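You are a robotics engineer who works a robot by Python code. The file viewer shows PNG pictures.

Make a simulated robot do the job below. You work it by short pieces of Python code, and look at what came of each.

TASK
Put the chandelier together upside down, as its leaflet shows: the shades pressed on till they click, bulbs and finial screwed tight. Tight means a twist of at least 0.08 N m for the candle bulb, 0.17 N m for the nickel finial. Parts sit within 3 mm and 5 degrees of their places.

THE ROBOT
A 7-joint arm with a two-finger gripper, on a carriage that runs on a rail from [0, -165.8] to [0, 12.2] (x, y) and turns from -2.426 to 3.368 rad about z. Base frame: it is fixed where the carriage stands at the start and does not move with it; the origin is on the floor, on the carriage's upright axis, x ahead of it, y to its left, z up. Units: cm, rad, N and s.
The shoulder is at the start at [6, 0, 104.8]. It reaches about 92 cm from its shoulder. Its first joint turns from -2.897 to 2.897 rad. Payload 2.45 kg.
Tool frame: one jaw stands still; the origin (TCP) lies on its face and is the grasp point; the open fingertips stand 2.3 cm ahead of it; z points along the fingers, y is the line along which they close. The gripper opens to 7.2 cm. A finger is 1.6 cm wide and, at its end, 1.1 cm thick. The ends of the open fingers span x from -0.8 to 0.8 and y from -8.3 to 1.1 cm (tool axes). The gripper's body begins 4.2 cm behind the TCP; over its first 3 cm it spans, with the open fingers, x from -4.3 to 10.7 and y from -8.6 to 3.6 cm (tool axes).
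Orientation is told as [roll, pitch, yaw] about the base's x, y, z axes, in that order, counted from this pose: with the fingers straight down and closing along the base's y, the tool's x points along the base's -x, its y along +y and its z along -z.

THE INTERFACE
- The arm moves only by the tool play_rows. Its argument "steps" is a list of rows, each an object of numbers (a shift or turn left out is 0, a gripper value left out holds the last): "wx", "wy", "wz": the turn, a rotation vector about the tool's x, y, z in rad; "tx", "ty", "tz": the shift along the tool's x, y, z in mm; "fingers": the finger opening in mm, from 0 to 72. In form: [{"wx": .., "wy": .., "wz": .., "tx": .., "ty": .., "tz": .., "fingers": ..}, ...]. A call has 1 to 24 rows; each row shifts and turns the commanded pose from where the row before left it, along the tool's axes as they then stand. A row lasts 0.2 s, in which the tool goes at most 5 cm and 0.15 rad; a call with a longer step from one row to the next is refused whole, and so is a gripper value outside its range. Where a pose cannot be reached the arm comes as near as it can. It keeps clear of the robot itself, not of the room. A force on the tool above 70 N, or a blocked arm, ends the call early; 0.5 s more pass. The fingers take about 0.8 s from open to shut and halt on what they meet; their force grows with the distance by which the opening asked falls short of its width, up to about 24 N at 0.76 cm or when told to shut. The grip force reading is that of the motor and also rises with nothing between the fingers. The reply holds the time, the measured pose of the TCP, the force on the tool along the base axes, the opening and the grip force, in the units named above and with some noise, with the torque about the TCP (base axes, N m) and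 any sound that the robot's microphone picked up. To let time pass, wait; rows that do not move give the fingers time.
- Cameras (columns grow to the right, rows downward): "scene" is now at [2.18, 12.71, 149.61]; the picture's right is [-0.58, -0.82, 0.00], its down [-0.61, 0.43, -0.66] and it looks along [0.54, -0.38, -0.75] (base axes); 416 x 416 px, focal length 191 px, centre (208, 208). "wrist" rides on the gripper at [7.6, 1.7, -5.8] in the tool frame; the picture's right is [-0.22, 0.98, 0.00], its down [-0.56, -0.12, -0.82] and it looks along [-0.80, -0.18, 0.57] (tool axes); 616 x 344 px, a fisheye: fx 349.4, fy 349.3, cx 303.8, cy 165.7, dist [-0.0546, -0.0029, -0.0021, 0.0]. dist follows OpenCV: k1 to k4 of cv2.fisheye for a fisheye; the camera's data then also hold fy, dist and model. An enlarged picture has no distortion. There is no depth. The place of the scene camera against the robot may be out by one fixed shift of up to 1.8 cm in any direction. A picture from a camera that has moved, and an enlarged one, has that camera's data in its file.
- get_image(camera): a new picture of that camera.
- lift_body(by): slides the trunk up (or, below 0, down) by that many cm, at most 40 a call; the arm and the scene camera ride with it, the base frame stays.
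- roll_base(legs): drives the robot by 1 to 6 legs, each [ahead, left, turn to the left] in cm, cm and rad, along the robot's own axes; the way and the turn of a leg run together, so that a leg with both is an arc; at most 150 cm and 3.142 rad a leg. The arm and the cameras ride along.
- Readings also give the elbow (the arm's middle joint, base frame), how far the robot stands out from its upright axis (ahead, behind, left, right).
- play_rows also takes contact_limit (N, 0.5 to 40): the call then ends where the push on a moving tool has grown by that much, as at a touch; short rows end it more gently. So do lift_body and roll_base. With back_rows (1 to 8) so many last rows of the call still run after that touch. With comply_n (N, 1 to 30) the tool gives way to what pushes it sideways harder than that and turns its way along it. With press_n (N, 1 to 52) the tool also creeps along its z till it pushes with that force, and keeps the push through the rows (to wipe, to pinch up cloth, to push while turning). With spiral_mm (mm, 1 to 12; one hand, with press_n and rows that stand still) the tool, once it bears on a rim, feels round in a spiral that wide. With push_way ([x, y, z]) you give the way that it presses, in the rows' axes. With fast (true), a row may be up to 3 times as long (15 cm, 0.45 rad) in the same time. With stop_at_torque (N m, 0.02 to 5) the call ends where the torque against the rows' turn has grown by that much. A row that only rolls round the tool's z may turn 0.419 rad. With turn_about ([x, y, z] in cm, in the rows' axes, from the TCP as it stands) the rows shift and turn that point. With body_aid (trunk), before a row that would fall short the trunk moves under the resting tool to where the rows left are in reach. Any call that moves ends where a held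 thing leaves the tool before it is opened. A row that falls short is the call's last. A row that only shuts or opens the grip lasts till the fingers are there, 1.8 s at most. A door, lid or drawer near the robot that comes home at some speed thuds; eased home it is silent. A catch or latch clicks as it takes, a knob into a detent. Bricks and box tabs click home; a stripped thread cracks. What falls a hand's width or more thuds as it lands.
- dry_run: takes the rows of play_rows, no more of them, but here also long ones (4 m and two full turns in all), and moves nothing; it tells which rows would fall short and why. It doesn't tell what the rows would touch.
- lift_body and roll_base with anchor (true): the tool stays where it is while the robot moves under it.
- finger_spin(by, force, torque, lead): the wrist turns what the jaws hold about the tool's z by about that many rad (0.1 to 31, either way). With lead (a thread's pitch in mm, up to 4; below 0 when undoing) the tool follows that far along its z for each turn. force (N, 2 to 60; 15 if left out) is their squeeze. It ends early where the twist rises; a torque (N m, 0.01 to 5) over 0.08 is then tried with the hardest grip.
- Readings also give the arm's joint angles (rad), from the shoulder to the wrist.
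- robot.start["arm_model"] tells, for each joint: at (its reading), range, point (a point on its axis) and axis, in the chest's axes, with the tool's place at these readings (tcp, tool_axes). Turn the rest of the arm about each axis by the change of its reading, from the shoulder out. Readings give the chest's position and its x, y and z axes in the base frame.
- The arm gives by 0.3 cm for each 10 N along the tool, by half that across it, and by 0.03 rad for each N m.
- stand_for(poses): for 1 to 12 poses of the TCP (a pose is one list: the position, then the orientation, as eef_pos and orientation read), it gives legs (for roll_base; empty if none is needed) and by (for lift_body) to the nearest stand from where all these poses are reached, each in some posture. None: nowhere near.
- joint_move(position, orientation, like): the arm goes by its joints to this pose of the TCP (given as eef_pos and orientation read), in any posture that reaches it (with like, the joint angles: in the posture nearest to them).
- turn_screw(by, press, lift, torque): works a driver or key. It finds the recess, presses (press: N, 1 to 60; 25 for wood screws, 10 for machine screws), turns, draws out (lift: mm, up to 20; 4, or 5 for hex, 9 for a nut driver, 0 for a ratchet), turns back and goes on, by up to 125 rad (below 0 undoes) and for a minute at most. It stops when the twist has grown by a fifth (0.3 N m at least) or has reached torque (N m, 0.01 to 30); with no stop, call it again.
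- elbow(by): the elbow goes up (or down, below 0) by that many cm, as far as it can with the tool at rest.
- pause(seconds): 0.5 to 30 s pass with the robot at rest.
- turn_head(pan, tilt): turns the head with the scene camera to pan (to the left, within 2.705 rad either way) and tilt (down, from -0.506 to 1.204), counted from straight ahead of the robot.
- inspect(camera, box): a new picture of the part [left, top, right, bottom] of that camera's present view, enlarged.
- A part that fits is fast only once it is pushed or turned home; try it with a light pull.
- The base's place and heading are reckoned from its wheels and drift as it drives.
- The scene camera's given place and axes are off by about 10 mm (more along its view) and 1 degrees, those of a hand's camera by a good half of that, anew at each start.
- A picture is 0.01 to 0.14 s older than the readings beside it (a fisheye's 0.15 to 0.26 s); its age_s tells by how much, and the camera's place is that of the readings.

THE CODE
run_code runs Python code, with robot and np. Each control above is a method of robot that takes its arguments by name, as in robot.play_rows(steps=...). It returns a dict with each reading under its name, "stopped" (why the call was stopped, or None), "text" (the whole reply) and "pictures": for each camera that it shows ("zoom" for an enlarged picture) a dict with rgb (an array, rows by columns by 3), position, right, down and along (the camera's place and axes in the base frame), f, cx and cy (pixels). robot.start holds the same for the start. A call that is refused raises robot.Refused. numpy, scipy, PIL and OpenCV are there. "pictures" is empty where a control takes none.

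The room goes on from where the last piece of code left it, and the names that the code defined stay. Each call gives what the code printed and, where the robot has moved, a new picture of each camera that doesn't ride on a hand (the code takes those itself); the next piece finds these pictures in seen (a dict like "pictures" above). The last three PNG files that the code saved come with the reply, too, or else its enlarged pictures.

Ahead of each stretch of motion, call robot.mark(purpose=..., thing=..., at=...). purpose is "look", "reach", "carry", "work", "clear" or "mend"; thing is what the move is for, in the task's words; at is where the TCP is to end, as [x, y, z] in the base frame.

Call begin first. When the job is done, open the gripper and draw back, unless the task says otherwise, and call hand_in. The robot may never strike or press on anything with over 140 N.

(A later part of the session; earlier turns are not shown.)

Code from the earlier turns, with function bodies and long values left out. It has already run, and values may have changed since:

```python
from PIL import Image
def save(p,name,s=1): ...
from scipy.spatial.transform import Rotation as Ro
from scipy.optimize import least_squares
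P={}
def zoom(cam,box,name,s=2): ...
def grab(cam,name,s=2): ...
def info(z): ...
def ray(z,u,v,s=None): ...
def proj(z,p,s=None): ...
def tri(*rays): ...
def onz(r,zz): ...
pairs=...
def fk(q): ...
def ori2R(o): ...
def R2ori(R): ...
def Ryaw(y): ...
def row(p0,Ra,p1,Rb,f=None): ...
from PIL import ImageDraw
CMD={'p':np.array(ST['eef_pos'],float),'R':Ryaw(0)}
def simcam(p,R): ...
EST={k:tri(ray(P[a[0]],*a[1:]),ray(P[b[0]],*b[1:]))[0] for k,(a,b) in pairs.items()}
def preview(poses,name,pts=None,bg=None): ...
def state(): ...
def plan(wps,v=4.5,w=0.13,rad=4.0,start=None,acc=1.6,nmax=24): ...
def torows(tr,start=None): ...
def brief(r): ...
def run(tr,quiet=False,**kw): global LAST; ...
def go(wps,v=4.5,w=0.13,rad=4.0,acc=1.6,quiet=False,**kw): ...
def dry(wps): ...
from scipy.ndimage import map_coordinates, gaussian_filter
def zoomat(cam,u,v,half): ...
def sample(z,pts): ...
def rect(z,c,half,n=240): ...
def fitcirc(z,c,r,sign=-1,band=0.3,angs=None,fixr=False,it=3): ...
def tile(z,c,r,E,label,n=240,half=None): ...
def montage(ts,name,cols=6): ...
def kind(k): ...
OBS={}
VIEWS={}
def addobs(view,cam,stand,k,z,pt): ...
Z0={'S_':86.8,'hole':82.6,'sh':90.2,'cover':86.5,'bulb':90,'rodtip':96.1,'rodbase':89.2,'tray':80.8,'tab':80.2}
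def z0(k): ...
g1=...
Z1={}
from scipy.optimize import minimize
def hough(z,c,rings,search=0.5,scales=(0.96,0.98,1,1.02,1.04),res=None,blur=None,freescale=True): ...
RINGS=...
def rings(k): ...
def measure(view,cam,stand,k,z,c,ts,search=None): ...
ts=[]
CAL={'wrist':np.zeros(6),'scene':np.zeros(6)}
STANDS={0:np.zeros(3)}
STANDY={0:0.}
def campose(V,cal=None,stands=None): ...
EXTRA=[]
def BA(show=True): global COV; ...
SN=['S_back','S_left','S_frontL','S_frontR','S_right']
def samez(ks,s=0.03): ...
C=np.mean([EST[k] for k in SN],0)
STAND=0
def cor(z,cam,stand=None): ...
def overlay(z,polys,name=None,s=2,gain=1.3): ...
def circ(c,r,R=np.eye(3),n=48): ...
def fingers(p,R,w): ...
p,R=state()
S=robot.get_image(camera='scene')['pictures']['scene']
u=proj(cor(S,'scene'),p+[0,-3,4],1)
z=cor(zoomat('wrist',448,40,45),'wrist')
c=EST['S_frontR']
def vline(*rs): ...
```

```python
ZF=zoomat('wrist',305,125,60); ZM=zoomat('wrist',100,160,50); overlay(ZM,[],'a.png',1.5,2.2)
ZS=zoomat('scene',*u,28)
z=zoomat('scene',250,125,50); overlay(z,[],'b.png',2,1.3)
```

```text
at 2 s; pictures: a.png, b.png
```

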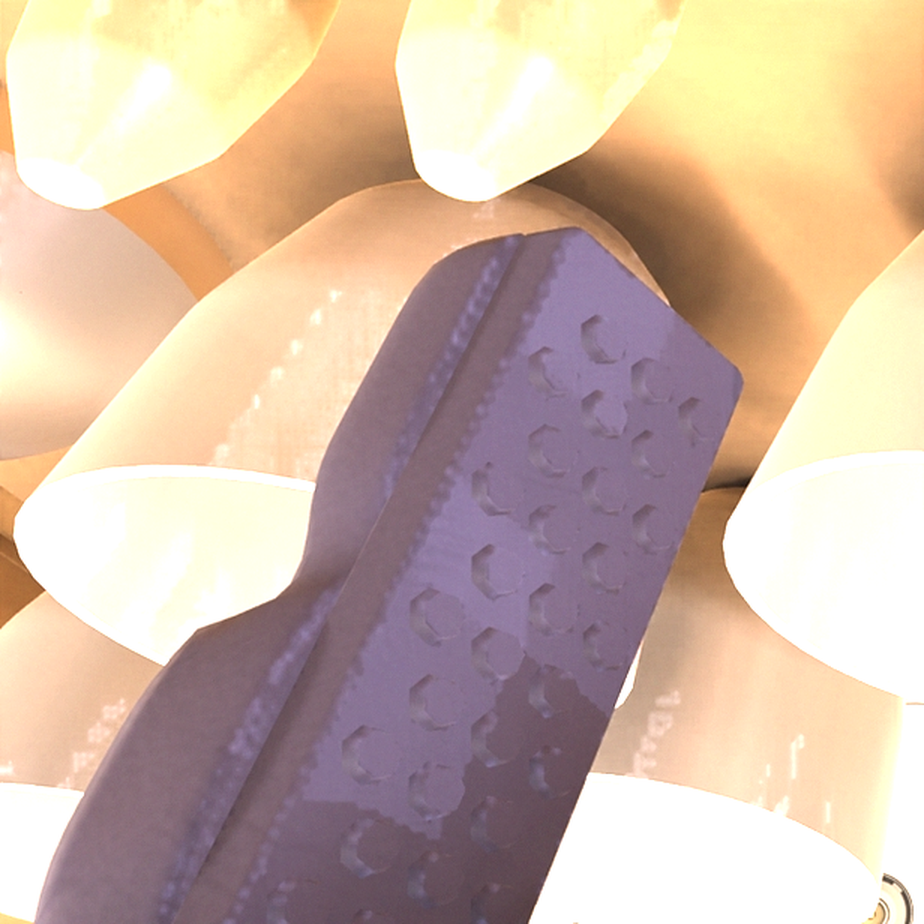

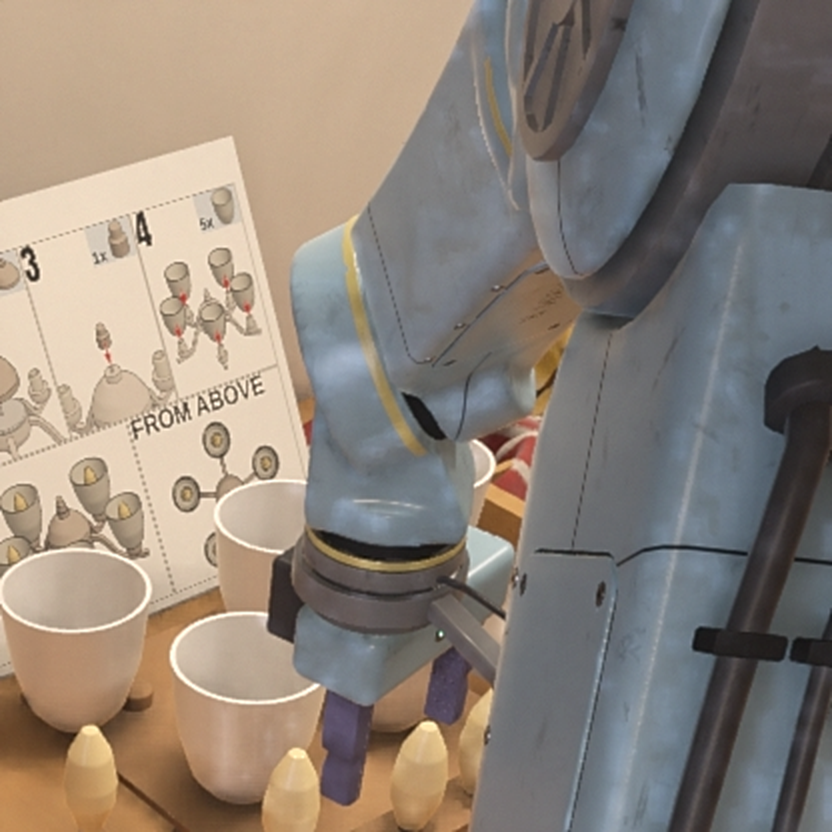

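```python
p1,R1=state()
FO=[('w1',ZF,(298/1.5,143/1.5),(.8,0,2.3)),('w1',ZM,(580/1.5,224/1.5),(.8,-7.2,2.3)),('w1',ZM,(747/1.5,374/1.5),(-.8,-7.2,2.3)),('s0',ZS,(556/2.5,662/2.5),(-.8,-7.2,2.3)),('s0',ZS,(614/2.5,690/2.5),(.8,-7.2,2.3)),('s0',ZS,(413/2.5,850/2.5),(.8,0,2.3))]
FO=[(v,VIEWS[v]['R'].T@ray(z,*uv)[1],p1+R1@np.array(t)) for v,z,uv,t in FO]
def fing(pt,cal,sd):
    o=[]
    for v,d,X in FO:
        p,R=campose(VIEWS[v],cal,sd); q=R.T@(X-p); o.append((q-d*np.linalg.norm(q))/0.07)
    return np.concatenate(o)
EXTRA.append(fing); BA(); print(fing(EST,CAL,STANDS).reshape(-1,3)*.07)
def tcp_for(c,r,R,z): 
    p=np.array(c,float)+R[:,1]*r; p[2]=z; return p
Rg=Ryaw(0.26)
pre=tcp_for(EST['S_right'],2.38+0.5,Rg,90.5)
wp=[(pre+[-6,-2,3],Rg,60),(pre,Rg,60)]
if dry(wp): go(wp)
grab('wrist','w2')
```

```text
wrist [ 0.409 -0.039 -0.149 -0.004  0.002  0.008] +- [0.075 0.053 0.129 0.001 0.001 0.002]
scene [-0.628  2.152 -0.451 -0.     0.001  0.024] +- [0.192 0.214 0.214 0.003 0.002 0.002]
S_back [82.562 -8.264 86.747] +- [0.21 0.1  0.14]
S_frontL [53.975  4.659 86.74 ] +- [0.13 0.12 0.14]
S_frontR [ 51.814 -14.568  86.752] +- [0.12 0.08 0.14]
S_left [72.963  8.565 86.739] +- [0.18 0.13 0.14]
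S_right [ 69.484 -22.575  86.753] +- [0.18 0.08 0.14]
bulbA [ 67.351 -35.016  89.71 ] +- [0.19 0.09 0.15]
bulbB [ 57.06  -42.843  90.495] +- [0.16 0.1  0.14]
bulbC [ 54.169 -50.917  90.607] +- [0.64 0.69 0.65]
bulbD [ 54.215 -57.029  90.511] +- [0.15 0.12 0.14]
bulbE [ 49.856 -67.495  90.534] +- [0.21 0.18 0.19]
cover [ 64.533 -73.313  87.651] +- [0.2  0.17 0.17]
hole [ 54.162 -63.014  82.789] +- [0.16 0.14 0.16]
hole1 [ 54.244 -44.991  82.79 ] +- [0.14 0.11 0.16]
hole5 [ 54.128 -69.03   82.791] +- [0.17 0.19 0.16]
rodbase [66.097 -6.416 89.014] +- [0.15 0.09 0.14]
rodtip [66.113 -6.425 96.084] +- [0.15 0.09 0.12]
shBackL [ 79.372 -42.642  90.944] +- [0.24 0.1  0.16]
shBackM [ 78.204 -60.699  90.778] +- [0.32 0.27 0.21]
shBackR [ 78.192 -74.228  90.731] +- [0.31 0.2  0.21]
shFrontL [ 66.255 -47.088  90.79 ] +- [0.24 0.15 0.19]
shFrontR [ 66.195 -60.612  90.767] +- [0.22 0.14 0.17]
trayFL [ 49.854 -41.028  80.635] +- [0.14 0.1  0.15]
trayFR [ 49.607 -79.971  80.636] +- [0.22 0.2  0.16]
cost 18.59718470900829 worst [(('w0', 'shBackL'), np.float64(0.12)), (('w0', 'rodbase'), np.float64(0.09)), (('s0', 'rodtip'), np.float64(0.08)), (('s0', 'cover'), np.float64(0.06)), (('w1', 'rodbase'), np.float64(0.06)), (('w1', 'shBackL'), np.float64(0.06))]
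[[-0.013 -0.016 -0.005]
 [ 0.007  0.011  0.006]
 [ 0.066  0.084  0.042]
 [-0.049 -0.     0.011]
 [ 0.06   0.036 -0.006]
 [ 0.09   0.021 -0.013]]
every row is in reach
stopped: None | time_s=5.2 ft_force=[-0.1, 0.8, 0.1] ft_torque=[-0.02, 0.02, 0.0] grip_width=6.03 finger_force=0.1 joint angles=[0.421, 1.021, 0.229, 1.141, -0.555, 1.178, -0.754] elbow=[39.52, -14.03, 122.71] | trunk [-53.1, 5.9] base [0.06, -0.08, -0.002]
    joints allow a turn about the tool's z of : [5.236, -2.443]
   tcp [ 68.439 -20.024  90.505] ori [0.001 0.    0.256] | cmd [ 68.744 -19.792  90.5  ] [0.   0.   0.26]
at 5 s; pictures: scene, w2.png
```

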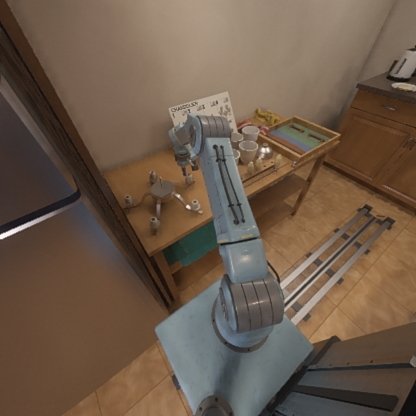

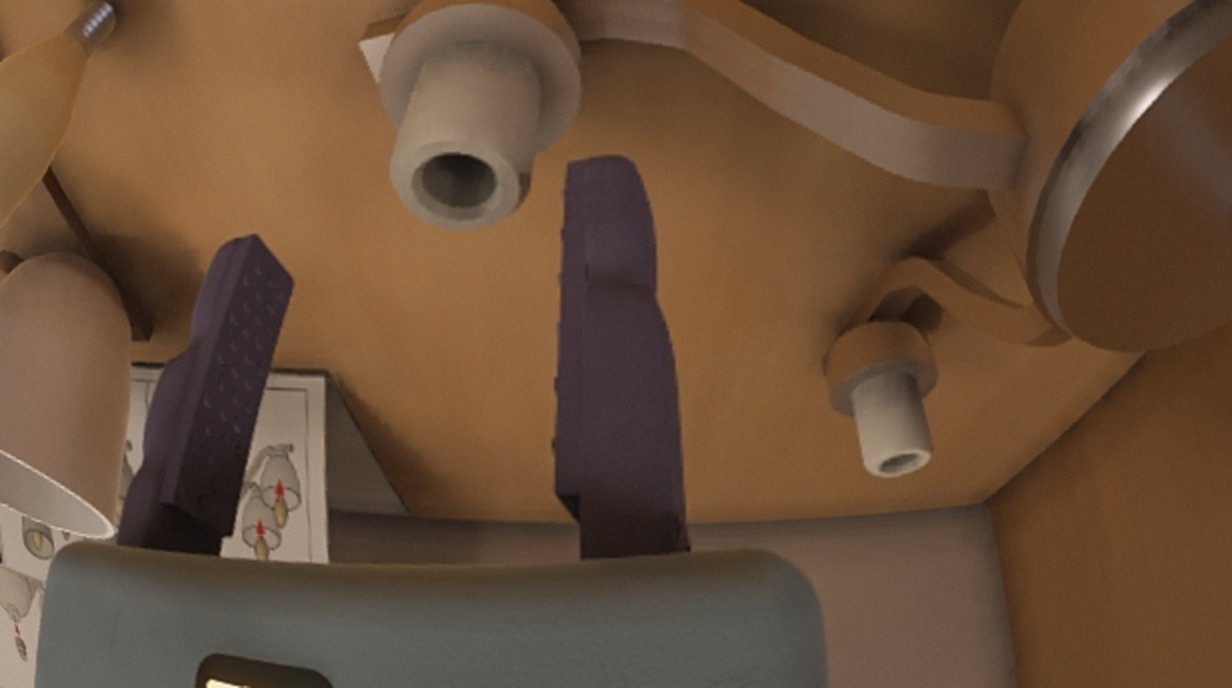

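```python
p,R=state(); print(p,R2ori(R),LAST['eef_pos'],LAST['orientation'])
def look(view,cam,keys,name='a.png',search=None):
    full=cor(robot.get_image(camera=cam)['pictures'][cam],cam); ts=[]
    W,H=(616,344) if cam=='wrist' else (416,416)
    for k in keys:
        rg=rings(k); r=max(a[0] for a in rg)+1.3 if rg else 2
        uv=proj(full,circ(EST[k],r),1); u=proj(full,EST[k],1)
        if not(0<u[0]<W and 0<u[1]<H): print(k,'out of view'); continue
        z=zoomat(cam,*u,min(170,max(np.abs(uv-u).max()+2,35 if cam=='wrist' else 25))); zc=cor(z,cam)
        c=onz(ray(z,*proj(zc,EST[k],1)),EST[k][2]+z['position'][2]-zc['position'][2])
        c2=measure(view,cam,STAND,k,z,c,ts,search); print(view,k,'shift',(c2-c)[:2])
    if ts and name: montage(ts,name,7)
look('w2','wrist',['S_right','S_back']); BA(False); print(CAL,EST['S_right'],EST['bulbA'])
def sview(pt,half,polys=[],name='b.png',s=2,gain=1.3):
    S=cor(robot.get_image(camera='scene')['pictures']['scene'],'scene'); z=cor(zoomat('scene',*proj(S,np.array(pt,float),1),half),'scene'); overlay(z,polys,name,s,gain); return z
def wview(pt,half,polys=[],name='c.png',s=1.5,gain=1.3):
    S=cor(robot.get_image(camera='wrist')['pictures']['wrist'],'wrist'); z=cor(zoomat('wrist',*proj(S,np.array(pt,float),1),half),'wrist'); overlay(z,polys,name,s,gain); return z
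sview(p+[0,0,8],45,fingers(p,R,6)+[circ(p+[0,0,18.2],6),circ(p+[0,0,8],4.3)])
```

```text
[ 68.439 -20.024  90.505] [0.001 0.    0.256] [68.44, -20.09, 90.27] [-0.001, 0.002, 0.258]
w2 S_right shift [0.106 0.203]
w2 S_back shift [0.308 0.346]
cost 30.191245668694975 worst [(('w0', 'rodbase'), np.float64(0.12)), (('w1', 'S_back'), np.float64(0.11)), (('w0', 'shBackL'), np.float64(0.1)), (('s0', 'rodtip'), np.float64(0.09)), (('w1', 'S_left'), np.float64(0.09)), (('w2', 'S_back'), np.float64(0.08))]
{'wrist': array([ 0.335, -0.083, -0.025, -0.006,  0.004,  0.007]), 'scene': array([-0.304,  2.231, -0.638,  0.   , -0.003,  0.023])} [ 69.706 -22.453  86.643] [ 67.47  -34.965  89.669]
at 5 s; pictures: a.png, b.png
```

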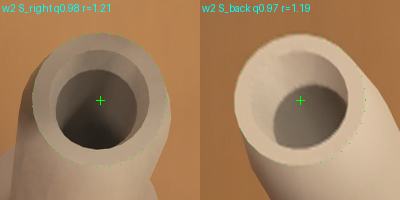

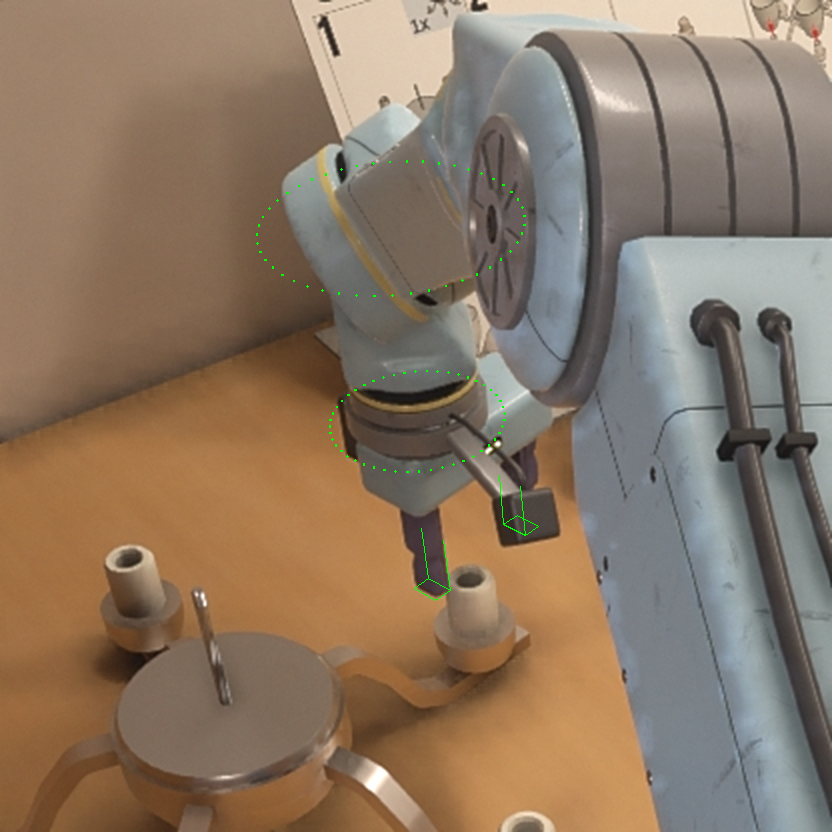

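```python
def grip(f,quiet=False,**kw):
    global LAST
    r=robot.play_rows(steps=[{'fingers':float(f)}],**kw); CMD['f']=float(f); LAST=r
    if not quiet: brief(r)
    return r
g=tcp_for(EST['S_right'],2.38+0.3,Rg,84.2)
r=go([(g,Rg)],v=2,acc=1)
if not r['stopped'] and abs(r['ft_force'][2])<3: r=grip(0)
grab('wrist','w3'); p,R=state()
sview(p,40,fingers(p,R,r['grip_width']))
```

```text
stopped: None | time_s=6.6 ft_force=[0.0, 0.5, 1.3] ft_torque=[-0.01, 0.04, 0.0] grip_width=6.03 finger_force=0.1 joint angles=[0.412, 1.126, 0.218, 1.126, -0.538, 1.07, -0.709] elbow=[41.59, -14.79, 118.89] | trunk [-53.1, 5.9] base [0.06, -0.08, -0.002]
    joints allow a turn about the tool's z of : [4.712, -2.443]
   tcp [ 68.747 -19.898  83.926] ori [-0.001 -0.001  0.258] | cmd [ 69.017 -19.863  84.2  ] [0.   0.   0.26]
stopped: None | time_s=7.7 ft_force=[-1.9, -2.1, -0.6] ft_torque=[0.05, -0.08, 0.03] grip_width=4.58 finger_force=23.5 joint angles=[0.412, 1.126, 0.218, 1.126, -0.539, 1.07, -0.709] elbow=[41.59, -14.79, 118.89] | trunk [-53.1, 5.9] base [0.06, -0.08, -0.002]
    mean force : [-0.89, -0.88, 0.14]
    joints allow a turn about the tool's z of : [4.712, -2.443]
   tcp [ 68.74  -19.943  83.98 ] ori [-0.002 -0.001  0.258] | cmd [ 69.017 -19.863  84.2  ] [0.   0.   0.26]
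at 8 s; pictures: scene, w3.png, b.png
```

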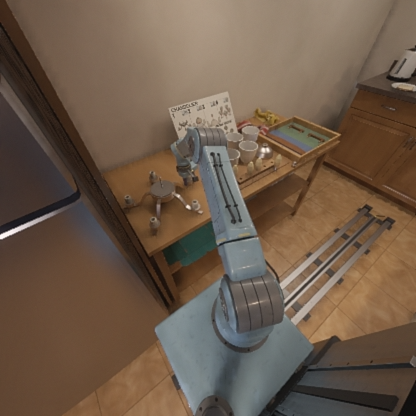

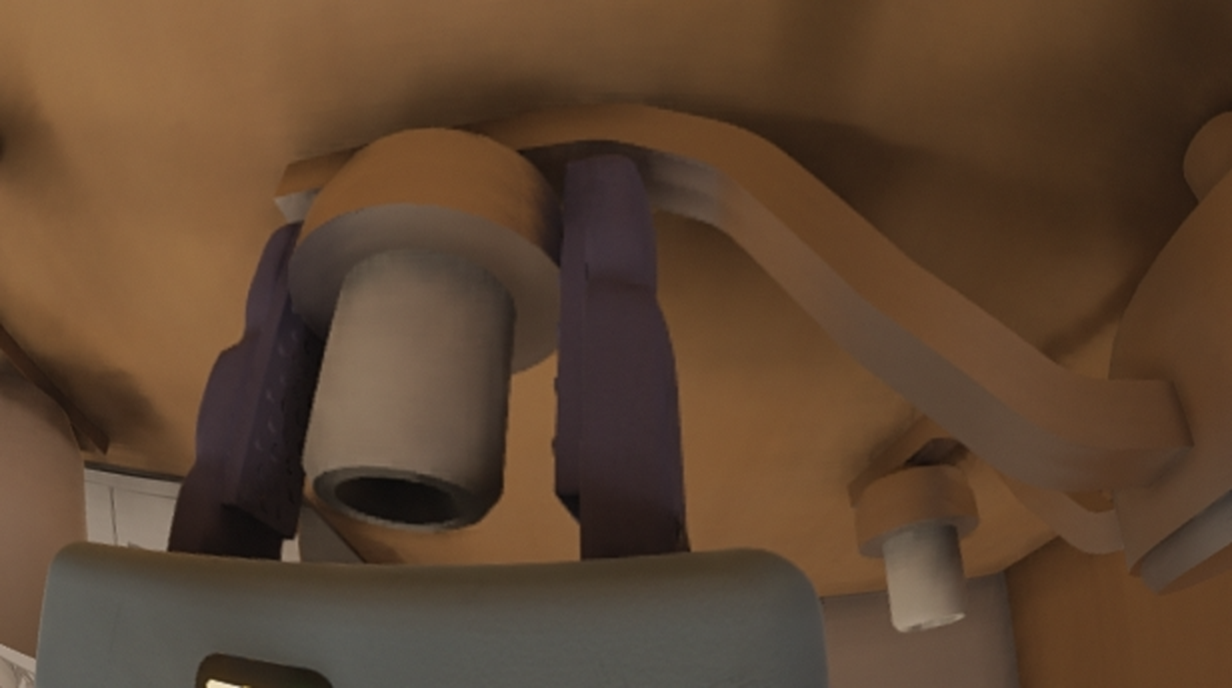

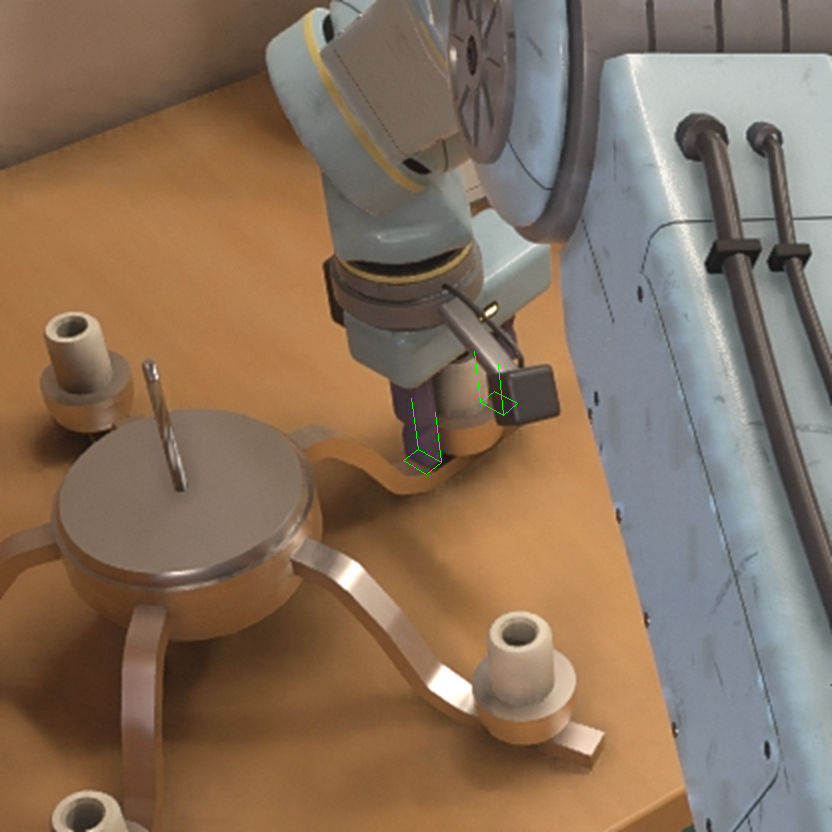

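```python
C0=np.mean([EST[k] for k in SN],0); pg,Rg0=state(); print(C0)
def slide(t,d=np.array([-3.0,-3.6,0]),a=np.radians(-26)):
    Rz=Ro.from_rotvec([0,0,a*t]).as_matrix(); return C0+d*[t,t**1.4,0]+Rz@(pg-C0), Rz@Rg
def boxdist(pt,p,R,xr=(-4.3,10.7),yr=(-8.6,3.6)):
    q=R.T@(pt-p); return np.hypot(max(xr[0]-q[0],0,q[0]-xr[1]),max(yr[0]-q[1],0,q[1]-yr[1]))
print([round(boxdist(EST['bulbA'],*slide(t)),1) for t in np.linspace(0,1,11)])
if min(boxdist(EST['bulbA'],*slide(t)) for t in np.linspace(0,1,31))>2.3:
    robot.mark(purpose='work',thing='chandelier body: slide it into reach and off the side panel',at=slide(1)[0].tolist())
    CMD['p']=pg.copy()
    r=run([(*slide(t),None) for t in np.linspace(0,.6,15)[1:]],contact_limit=20)
    print(r['text'])
    grab('wrist','w4')
```

```text
[66.308 -6.308 86.649]
[np.float64(5.6), np.float64(5.8), np.float64(5.8), np.float64(5.6), np.float64(5.4), np.float64(5.0), np.float64(4.5), np.float64(4.2), np.float64(4.4), np.float64(5.0), np.float64(5.9)]
stopped: None | time_s=11.0 ft_force=[3.6, 1.8, -0.4] ft_torque=[0.42, -0.12, 0.11] grip_width=4.58 finger_force=23.8 joint angles=[0.469, 1.019, 0.194, 1.374, -0.471, 0.895, -0.429] elbow=[38.89, -15.84, 122.8] | trunk [-53.1, 5.9] base [0.06, -0.08, -0.002]
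    joints allow a turn about the tool's z of : [5.236, -2.793]
   tcp [ 63.577 -21.588  84.11 ] ori [ 0.002 -0.003 -0.006] | cmd [ 63.184 -21.855  83.98 ] [ 0.     0.    -0.012]
time_s: 11.0
eef_pos: [63.54, -21.64, 84.01]
orientation: [0.001, -0.005, -0.002]
ft_force: [3.6, 1.8, -0.4]
ft_torque: [0.42, -0.12, 0.11]
grip_width: 4.58
finger_force: 23.8
joint angles: [0.469, 1.019, 0.194, 1.374, -0.471, 0.895, -0.429]
elbow: [38.89, -15.84, 122.8]
joints allow a turn about the tool's z of: [5.236, -2.793]
trunk travel left (down, up): [-53.1, 5.9]
robot x, y, heading: [0.06, -0.08, -0.002]
stands out: [69.4, 22.8, 33.2, 186.8]
chest position: [0.11, 0.07, 104.76]
chest axes: [[1.0, 0.0, -0.0002], [0.0, 1.0, -0.0002], [0.0002, 0.0002, 1.0]]
head pan, tilt: [-0.613, 0.85]
at 11 s; pictures: scene, w4.png
```

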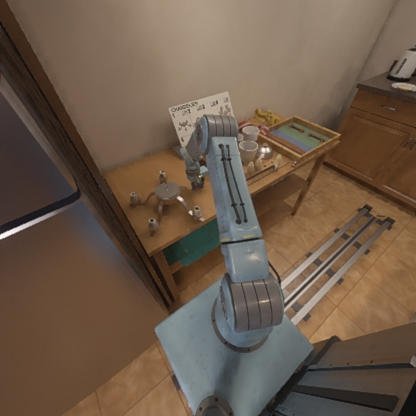

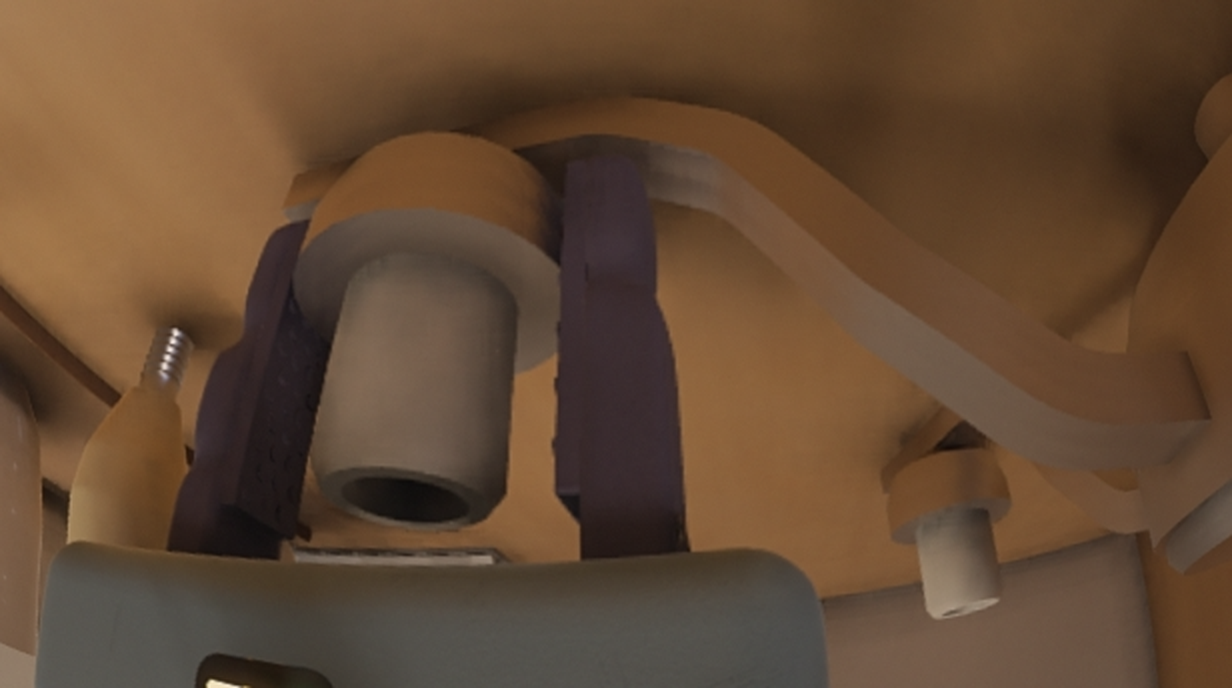

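```python
ZSOCK=C0[2]; RAD=np.mean([np.linalg.norm(EST[k]-C0) for k in SN]); TH0=np.arctan2(*(EST['S_back']-C0)[[1,0]]); print(RAD,np.degrees(TH0))
BODY=np.array([C0[0]-1.8,C0[1]-1.5,TH0-np.radians(13.5)])
def sock(i,B=None):
    B=BODY if B is None else B; a=B[2]+i*2*np.pi/5; return np.array([B[0]+RAD*np.cos(a),B[1]+RAD*np.sin(a),ZSOCK])
def find(cam,c,rg,search=0.6,label='',ts=None,scales=(0.97,1,1.03),freescale=True):
    full=cor(robot.get_image(camera=cam)['pictures'][cam],cam); r=max(a[0] for a in rg)+search+.7
    W,H=(616,344) if cam=='wrist' else (416,416)
    u=proj(full,c,1)
    if not(0<u[0]<W and 0<u[1]<H): return None,0,0,None
    uv=proj(full,circ(c,r),1); z=cor(zoomat(cam,*u,min(170,max(np.abs(uv-u).max()+2,35 if cam=='wrist' else 25))),cam)
    c2,s,q=hough(z,c,rg,search,scales=scales,freescale=freescale)
    if ts is not None: ts.append(tile(z,c2,rg[0][0]*s,None,label+' q%.2f'%q,200,half=max(1.8,rg[0][0]*1.2)))
    return c2,s,q,z
def track(cam='scene',idx=range(5),search=0.8,qmin=0.55,name='a.png',update=True):
    global BODY
    ts=[];got={}
    for i in idx:
        c,s,q,z=find(cam,sock(i),RINGS['S_'],search,SN[i],ts)
        if c is not None and q>qmin: got[i]=c
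    if name and ts: montage(ts,name)
    if len(got)<2: print('too few',got); return got
    s=least_squares(lambda B:np.concatenate([(sock(i,B)-c)[:2] for i,c in got.items()]),BODY,loss='soft_l1',f_scale=.1)
    print(cam,'body',s.x[:2],np.degrees(s.x[2]),'change',s.x[:2]-BODY[:2],np.degrees(s.x[2]-BODY[2]),'used',list(got),'res',np.round(s.fun,2))
    if update: BODY=s.x
    return got
track(search=1.5)
```

```text
16.540883378765738 -6.018676824019974
scene body [63.708 -7.605] -16.95990682429292 change [-0.8    0.203] 2.558769999727057 used [0, 1, 2, 3] res [-0.09  0.02 -0.04 -0.01  0.06 -0.    0.07  0.  ]
at 11 s; pictures: a.png
```

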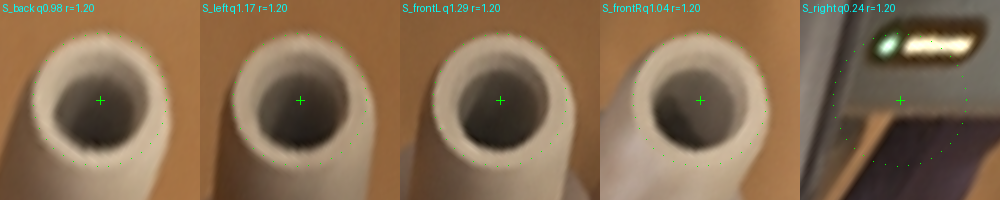

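```python
s_now=sock(4); s_tg=np.array([61.35,-25.85,ZSOCK]); Rz=Ro.from_rotvec([0,0,np.radians(-7)]).as_matrix()
p,R=state(); d=s_tg+Rz@(p-s_now)-p; print(d)
tg=CMD['p']+d; Rt=Rz@CMD['R']; print(boxdist(EST['bulbA'],tg,Rt))
robot.mark(purpose='work',thing='chandelier body: slide it into reach and off the side panel',at=tg.tolist())
r=go([(tg,Rt)],v=0.6,w=0.03,acc=0.4)
BODY=BODY+[-1.2,-1.75,np.radians(-5)]
track(idx=range(4),search=1.0); print(BODY[:2]-C0[:2],[sock(i) for i in range(5)])
```

```text
[-2.343 -1.673  0.   ]
4.225786497099284
stopped: None | time_s=12.5 ft_force=[2.5, 4.9, 0.2] ft_torque=[0.33, -0.1, 0.07] grip_width=4.58 finger_force=23.9 joint angles=[0.499, 0.984, 0.168, 1.454, -0.426, 0.84, -0.342] elbow=[37.78, -16.57, 124.12] | trunk [-53.1, 5.9] base [0.06, -0.08, -0.002]
    joints allow a turn about the tool's z of : [5.061, -2.967]
   tcp [ 61.152 -23.231  84.018] ori [-0.001 -0.001 -0.129] | cmd [ 60.841 -23.528  83.98 ] [ 0.     0.    -0.134]
scene body [62.56  -9.263] -22.320017249067355 change [0.052 0.092] -0.3601104247744377 used [0, 1, 2, 3] res [-0.09  0.02 -0.05 -0.01  0.06 -0.    0.07 -0.01]
[-3.748 -2.954] [array([ 77.861, -15.545,  86.649]), array([73.262,  3.349, 86.649]), array([53.873,  4.813, 86.649]), array([ 46.488, -13.175,  86.649]), array([ 61.314, -25.757,  86.649])]
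at 12 s; pictures: scene, a.png
```

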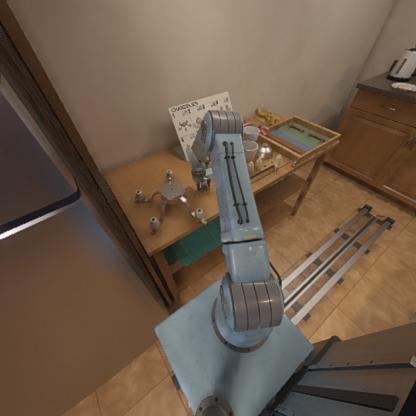

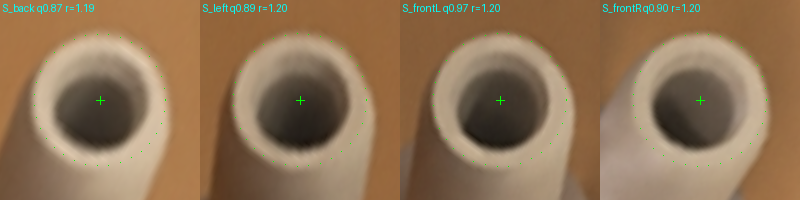

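```python
p,R=state(); Rc_=CMD['R']
robot.mark(purpose='clear',thing='chandelier body',at=[60.5,-24.5,96])
tr=[(p.copy(),Rc_,None),(p.copy(),Rc_,58.)]
CMD['f']=58.
tr+=plan([(p+Rc_[:,1]*0.3+[0,0,0.5],Rc_),(p+Rc_[:,1]*0.3+[0,0,7],Rc_),([60.5,-24.5,96],Rc_)],v=3,acc=0.9,rad=[.3,2],start=(p,Rc_))
CMD['f']=0.
r=run(tr)
# keep the old body landmarks under other names
for (v,k) in list(OBS):
    if k in SN or k.startswith('rod'): OBS[(v,k+'_0')]=OBS.pop((v,k)); EST[k+'_0']=EST[k].copy()
track()
for i,k in enumerate(SN): EST[k]=sock(i)
look('s1','scene',SN,None)
grab('wrist','w5')
```

```text
stopped: None | time_s=14.9 ft_force=[0.6, 0.8, 0.2] ft_torque=[0.02, 0.03, -0.02] grip_width=5.77 finger_force=0.0 joint angles=[0.522, 0.805, 0.176, 1.41, -0.452, 1.101, -0.469] elbow=[34.11, -15.29, 130.28] | trunk [-53.1, 5.9] base [0.06, -0.08, -0.002]
    joints allow a turn about the tool's z of : [5.236, -2.793]
   tcp [ 60.928 -24.238  96.005] ori [ 0.003 -0.    -0.138] | cmd [ 60.5 -24.5  96. ] [ 0.     0.    -0.134]
scene body [62.546 -9.292] -22.40598150327721 change [-0.013 -0.029] -0.08596425420985557 used [0, 1, 2, 3, 4] res [-0.08  0.02 -0.04 -0.01  0.05 -0.    0.06 -0.01  0.    0.01]
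s1 S_back shift [ 0.073 -0.008]
s1 S_left shift [0.035 0.018]
s1 S_frontL shift [-0.051  0.006]
s1 S_frontR shift [-0.063  0.012]
s1 S_right shift [-0.009 -0.004]
at 15 s; pictures: scene, a.png, w5.png
```

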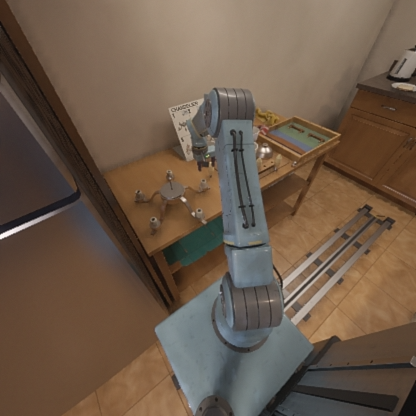

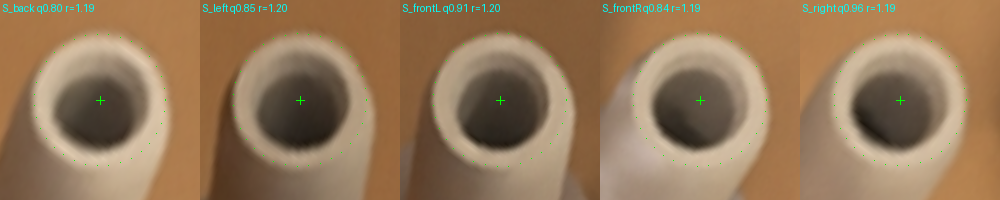

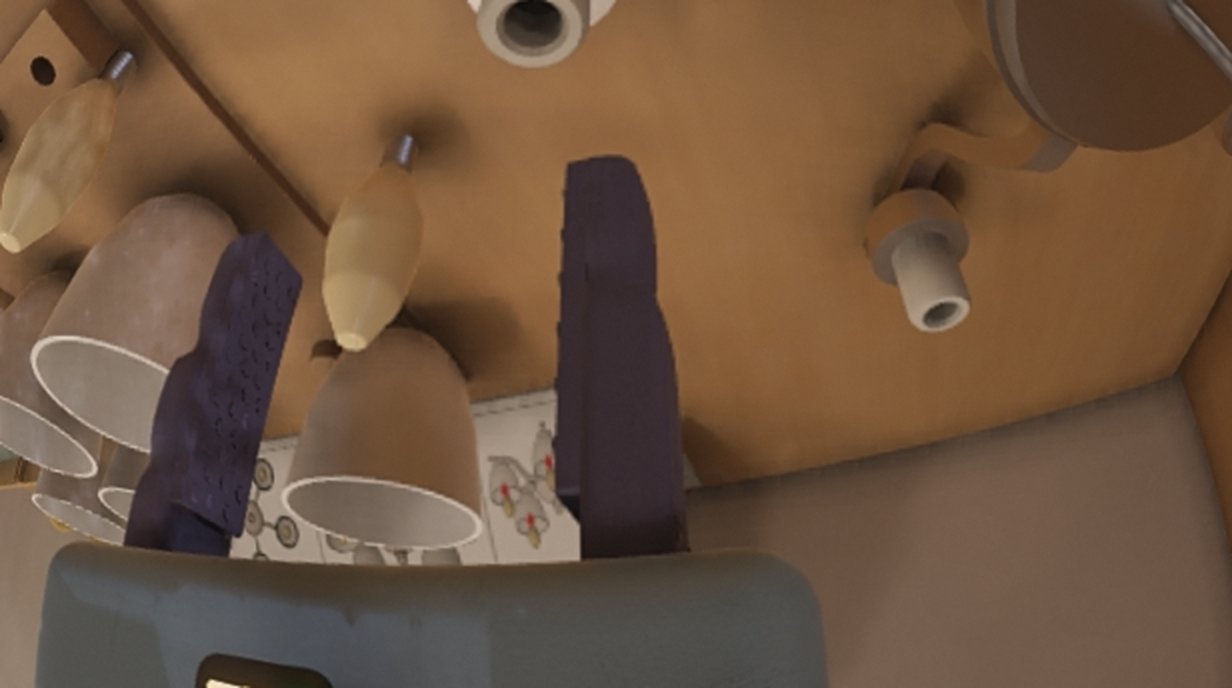

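```python
CMD['p']=CMD['p']+[0.2,0.08,0.05]
look('w5','wrist',['S_back','S_right','bulbA','bulbB','hole1','shFrontL'],'a.png')
SN0=[k+'_0' for k in SN]
def penta(ks):
    def g(pt,cal,sd):
        Z=np.array([pt[k][0]+1j*pt[k][1] for k in ks]); Z=(Z-Z.mean())*np.exp(-2j*np.pi*np.arange(5)/5); Z=Z-Z.mean(); return np.r_[Z.real,Z.imag]/0.02
    return g
def radius(pt,ks): c=np.mean([pt[k] for k in ks],0); return np.mean([np.linalg.norm(pt[k]-c) for k in ks])
EXTRA[:]=[samez(SN+SN0,.02),penta(SN),penta(SN0),lambda pt,cal,sd:(radius(pt,SN)-radius(pt,SN0))/.01,samez(['hole','hole1','hole5']),samez(['trayFR','trayFL']),samez(['shFrontL','shFrontR','shBackM','shBackR'],.05),samez(['bulbB','bulbE']),samez(['bulbC','bulbD']),
  lambda pt,cal,sd:(np.mean([pt[k][:2] for k in SN0],0)-pt['rodtip_0'][:2])/.05, lambda pt,cal,sd:(pt['rodbase_0'][:2]-pt['rodtip_0'][:2])/.05,fing]
robot.mark(purpose='reach',thing='cover (dome)',at=[64.8,-71.6,88.6])
pb,Rb=state()
r=robot.roll_base(legs=[[0,-46,0]]); LAST=r
pa,Ra=state(); CMD['p']=CMD['p']+pa-pb; CMD['R']=Ra@Rb.T@CMD['R']; brief(r)
STAND=1; STANDS[1]=np.zeros(3); STANDY[1]=-46.
grab('wrist','w6')
```

```text
w5 S_back shift [0.21  0.095]
w5 S_right shift [ 0.006 -0.021]
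w5 bulbA shift [ 0.117 -0.109]
w5 bulbB shift [ 0.031 -0.211]
w5 hole1 shift [-0.036 -0.109]
w5 shFrontL shift [ 0.068 -0.349]
stopped: None | time_s=17.9 ft_force=[0.8, 0.4, -0.4] ft_torque=[-0.02, 0.01, 0.03] grip_width=5.77 finger_force=0.0 joint angles=[0.522, 0.805, 0.176, 1.41, -0.452, 1.101, -0.469] elbow=[33.88, -61.45, 130.34] | trunk [-53.1, 5.9] base [0.07, -46.21, 0.005]
   tcp [ 61.107 -70.455  96.005] ori [ 0.002 -0.001 -0.136] | cmd [ 60.879 -70.636  96.05 ] [-0.002 -0.001 -0.133]
at 18 s; pictures: scene, a.png, w6.png
```

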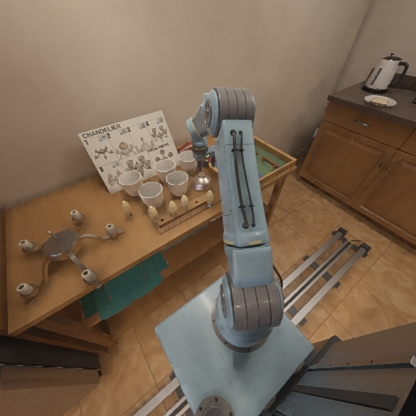

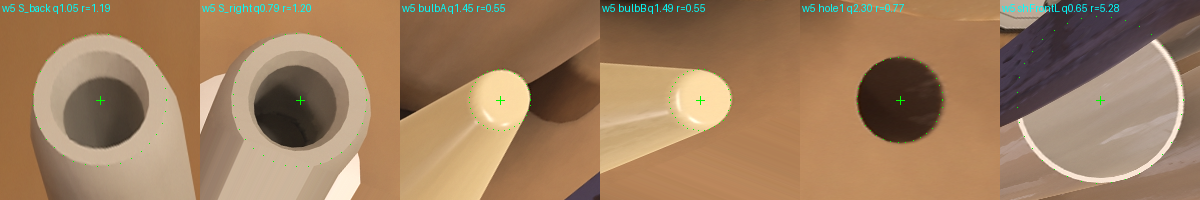

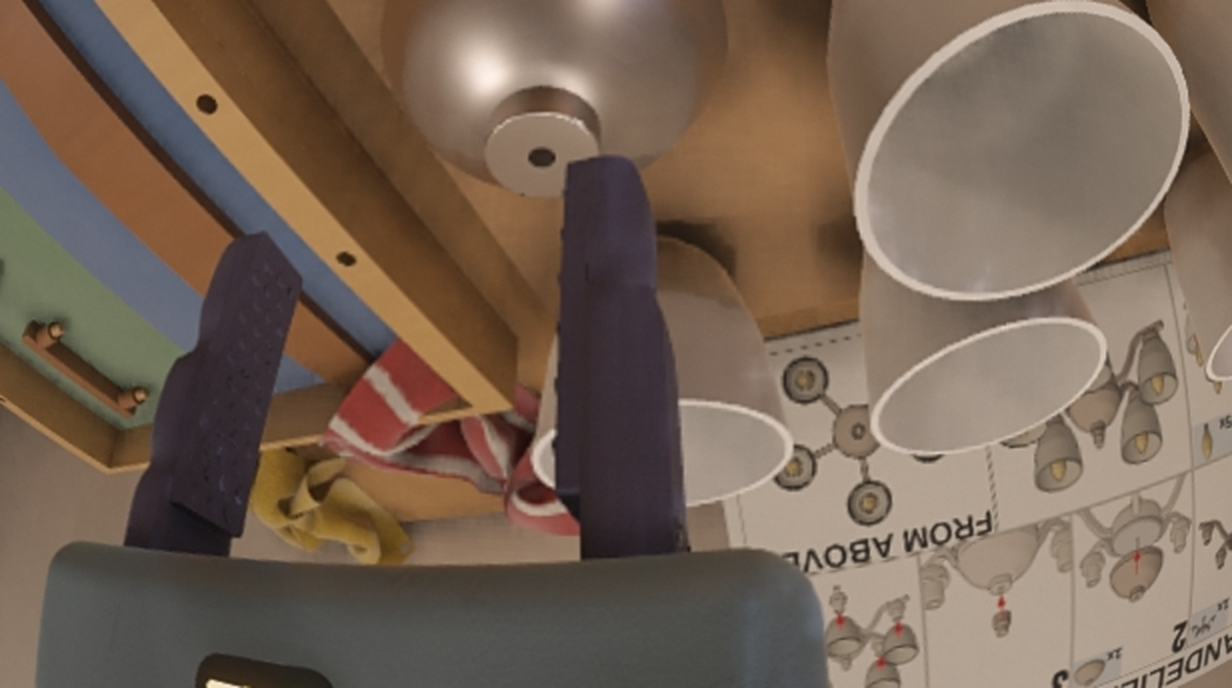

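```python
CMD['R']=Ryaw(-0.133)
look('s2','scene',SN+['bulbA','bulbB','bulbC','bulbD','bulbE','hole','hole1','hole5','cover','shFrontL','shFrontR','shBackM','shBackL'],'a.png',search=0.9)
look('w6','wrist',['cover','shFrontR','shBackM','shBackR'],'b.png',search=0.9)
```

```text
s2 S_back shift [0.137 0.136]
s2 S_left shift [0.108 0.164]
s2 S_frontL shift [0.008 0.108]
s2 S_frontR shift [-0.009  0.086]
s2 S_right shift [0.047 0.098]
s2 bulbA shift [0.064 0.035]
s2 bulbB shift [0.011 0.009]
s2 bulbC shift [-0.022 -0.077]
s2 bulbD shift [ 0.035 -0.009]
s2 bulbE shift [-0.015 -0.005]
s2 hole shift [ 0.008 -0.001]
s2 hole1 shift [0.025 0.001]
s2 hole5 shift [0.47  0.449]
s2 cover shift [ 0.03  -0.022]
s2 shFrontL shift [0.032 0.051]
s2 shFrontR shift [ 0.03  -0.002]
s2 shBackM shift [0.034 0.074]
s2 shBackL shift [ 0.112 -0.108]
w6 cover shift [0.087 0.073]
w6 shFrontR shift [-0.014 -0.022]
w6 shBackM shift [-0.216  0.041]
w6 shBackR shift [-0.198  0.172]
at 18 s; pictures: a.png, b.png
```

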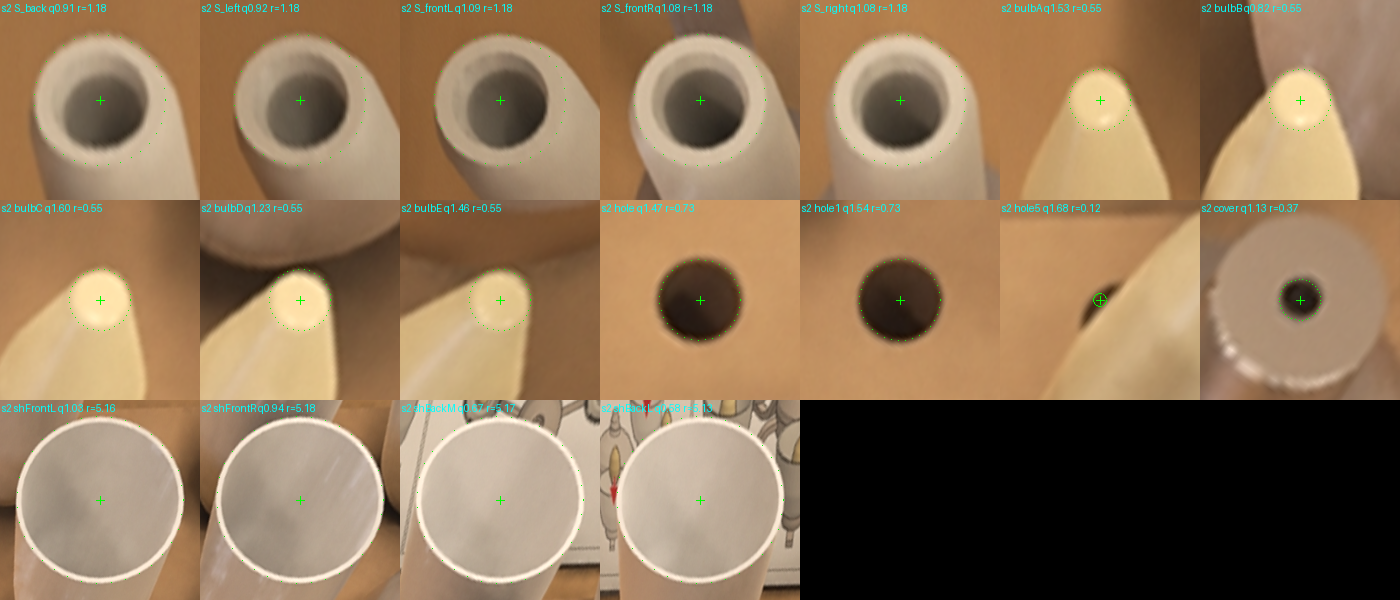

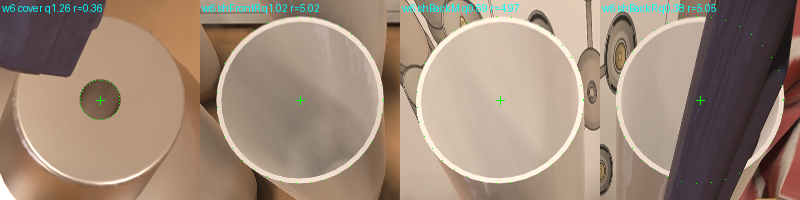

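```python
OBS.pop(('s2','hole5')); 
for key in [k for k in OBS if k[1]=='shBackL']: OBS.pop(key)
BA()
_state=state
def state():
    p,R=_state(); s=STANDS[STAND]; o=np.array([0,STANDY[STAND],0]); Rz=Ro.from_rotvec([0,0,s[2]]).as_matrix()
    return Rz@(p-o)+o+[s[0],s[1],0], Rz@R
CMD['p']=CMD['p']+state()[0]-_state()[0]; CMD['R']=Ro.from_rotvec([0,0,STANDS[1][2]]).as_matrix()@CMD['R']
def bodyfromEST():
    global BODY,RAD,ZSOCK
    C=np.mean([EST[k] for k in SN],0); RAD=radius(EST,SN); ZSOCK=C[2]
    Z=np.array([EST[k][0]+1j*EST[k][1] for k in SN]); BODY=np.array([C[0],C[1],np.angle(((Z-Z.mean())*np.exp(-2j*np.pi*np.arange(5)/5)).mean())])
bodyfromEST(); print(BODY,RAD,ZSOCK)
c=EST['cover']
def covermodel(c,R=np.eye(3)): return [circ(c,1.55,R),circ(c-R[:,2]*1.4,1.55,R),circ(c-R[:,2]*7,5.75,R),circ(c-R[:,2]*5.9,5.75,R)]
sview(c-[0,0,2],20,covermodel(c),'b.png',2.5); wview(c,70,covermodel(c),'c.png')
sview([BODY[0],BODY[1],90],26,[[[BODY[0],BODY[1],EST['rodtip_0'][2]]],circ([BODY[0],BODY[1],EST['rodbase_0'][2]],5.2)],'a.png',2.5)
```

```text
wrist [ 0.291 -0.086 -0.058 -0.005  0.005  0.008] +- [0.053 0.043 0.082 0.001 0.001 0.001]
scene [-0.528  2.101 -0.579 -0.001 -0.     0.024] +- [0.122 0.119 0.132 0.001 0.001 0.001]
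stand 1 [-0.119 -0.009  0.   ] +- [0.071 0.083 0.001]
S_back [ 77.77  -15.6    86.744] +- [0.07 0.07 0.08]
S_back_0 [82.665 -8.132 86.741] +- [0.08 0.07 0.07]
S_frontL [53.851  4.779 86.726] +- [0.07 0.08 0.08]
S_frontL_0 [54.008  4.752 86.717] +- [0.07 0.07 0.08]
S_frontR [ 46.432 -13.166  86.724] +- [0.06 0.07 0.08]
S_frontR_0 [ 51.892 -14.551  86.719] +- [0.06 0.06 0.08]
S_left [73.214  3.271 86.729] +- [0.07 0.08 0.08]
S_left_0 [73.023  8.716 86.722] +- [0.07 0.07 0.08]
S_right [ 61.209 -25.775  86.726] +- [0.06 0.06 0.08]
S_right_0 [ 69.61  -22.504  86.718] +- [0.07 0.06 0.07]
bulbA [ 67.426 -34.995  89.71 ] +- [0.07 0.06 0.08]
bulbB [ 57.052 -42.806  90.541] +- [0.06 0.06 0.07]
bulbC [ 54.327 -51.007  90.457] +- [0.1  0.09 0.1 ]
bulbD [ 54.3   -56.998  90.461] +- [0.1  0.09 0.1 ]
bulbE [ 49.886 -67.418  90.539] +- [0.1  0.08 0.08]
cover [ 64.636 -73.196  87.626] +- [0.1  0.09 0.11]
hole [ 54.23  -62.94   82.779] +- [0.09 0.08 0.08]
hole1 [ 54.286 -44.977  82.791] +- [0.06 0.06 0.08]
hole5 [ 54.192 -68.895  82.785] +- [0.1  0.11 0.09]
rodbase_0 [66.2   -6.344 88.955] +- [0.08 0.07 0.09]
rodtip_0 [66.212 -6.351 96.041] +- [0.07 0.07 0.08]
shBackM [ 78.244 -60.598  90.726] +- [0.12 0.07 0.08]
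shBackR [ 78.098 -73.996  90.743] +- [0.15 0.09 0.09]
shFrontL [ 66.261 -47.049  90.805] +- [0.07 0.07 0.07]
shFrontR [ 66.266 -60.563  90.736] +- [0.1  0.06 0.08]
trayFL [ 49.896 -41.002  80.644] +- [0.1  0.07 0.12]
trayFR [ 49.664 -79.839  80.647] +- [0.15 0.15 0.12]
cost 48.231783753443096 worst [(('w0', 'rodbase_0'), np.float64(0.14)), (('w1', 'S_left_0'), np.float64(0.11)), (('w1', 'S_frontL_0'), np.float64(0.11)), (('s0', 'shBackR'), np.float64(0.1)), (('w1', 'S_back_0'), np.float64(0.1)), (('s0', 'rodtip_0'), np.float64(0.08))]
[62.495 -9.298 -0.392] 16.522239096067118 86.72983798239916
at 18 s; pictures: b.png, c.png, a.png
```

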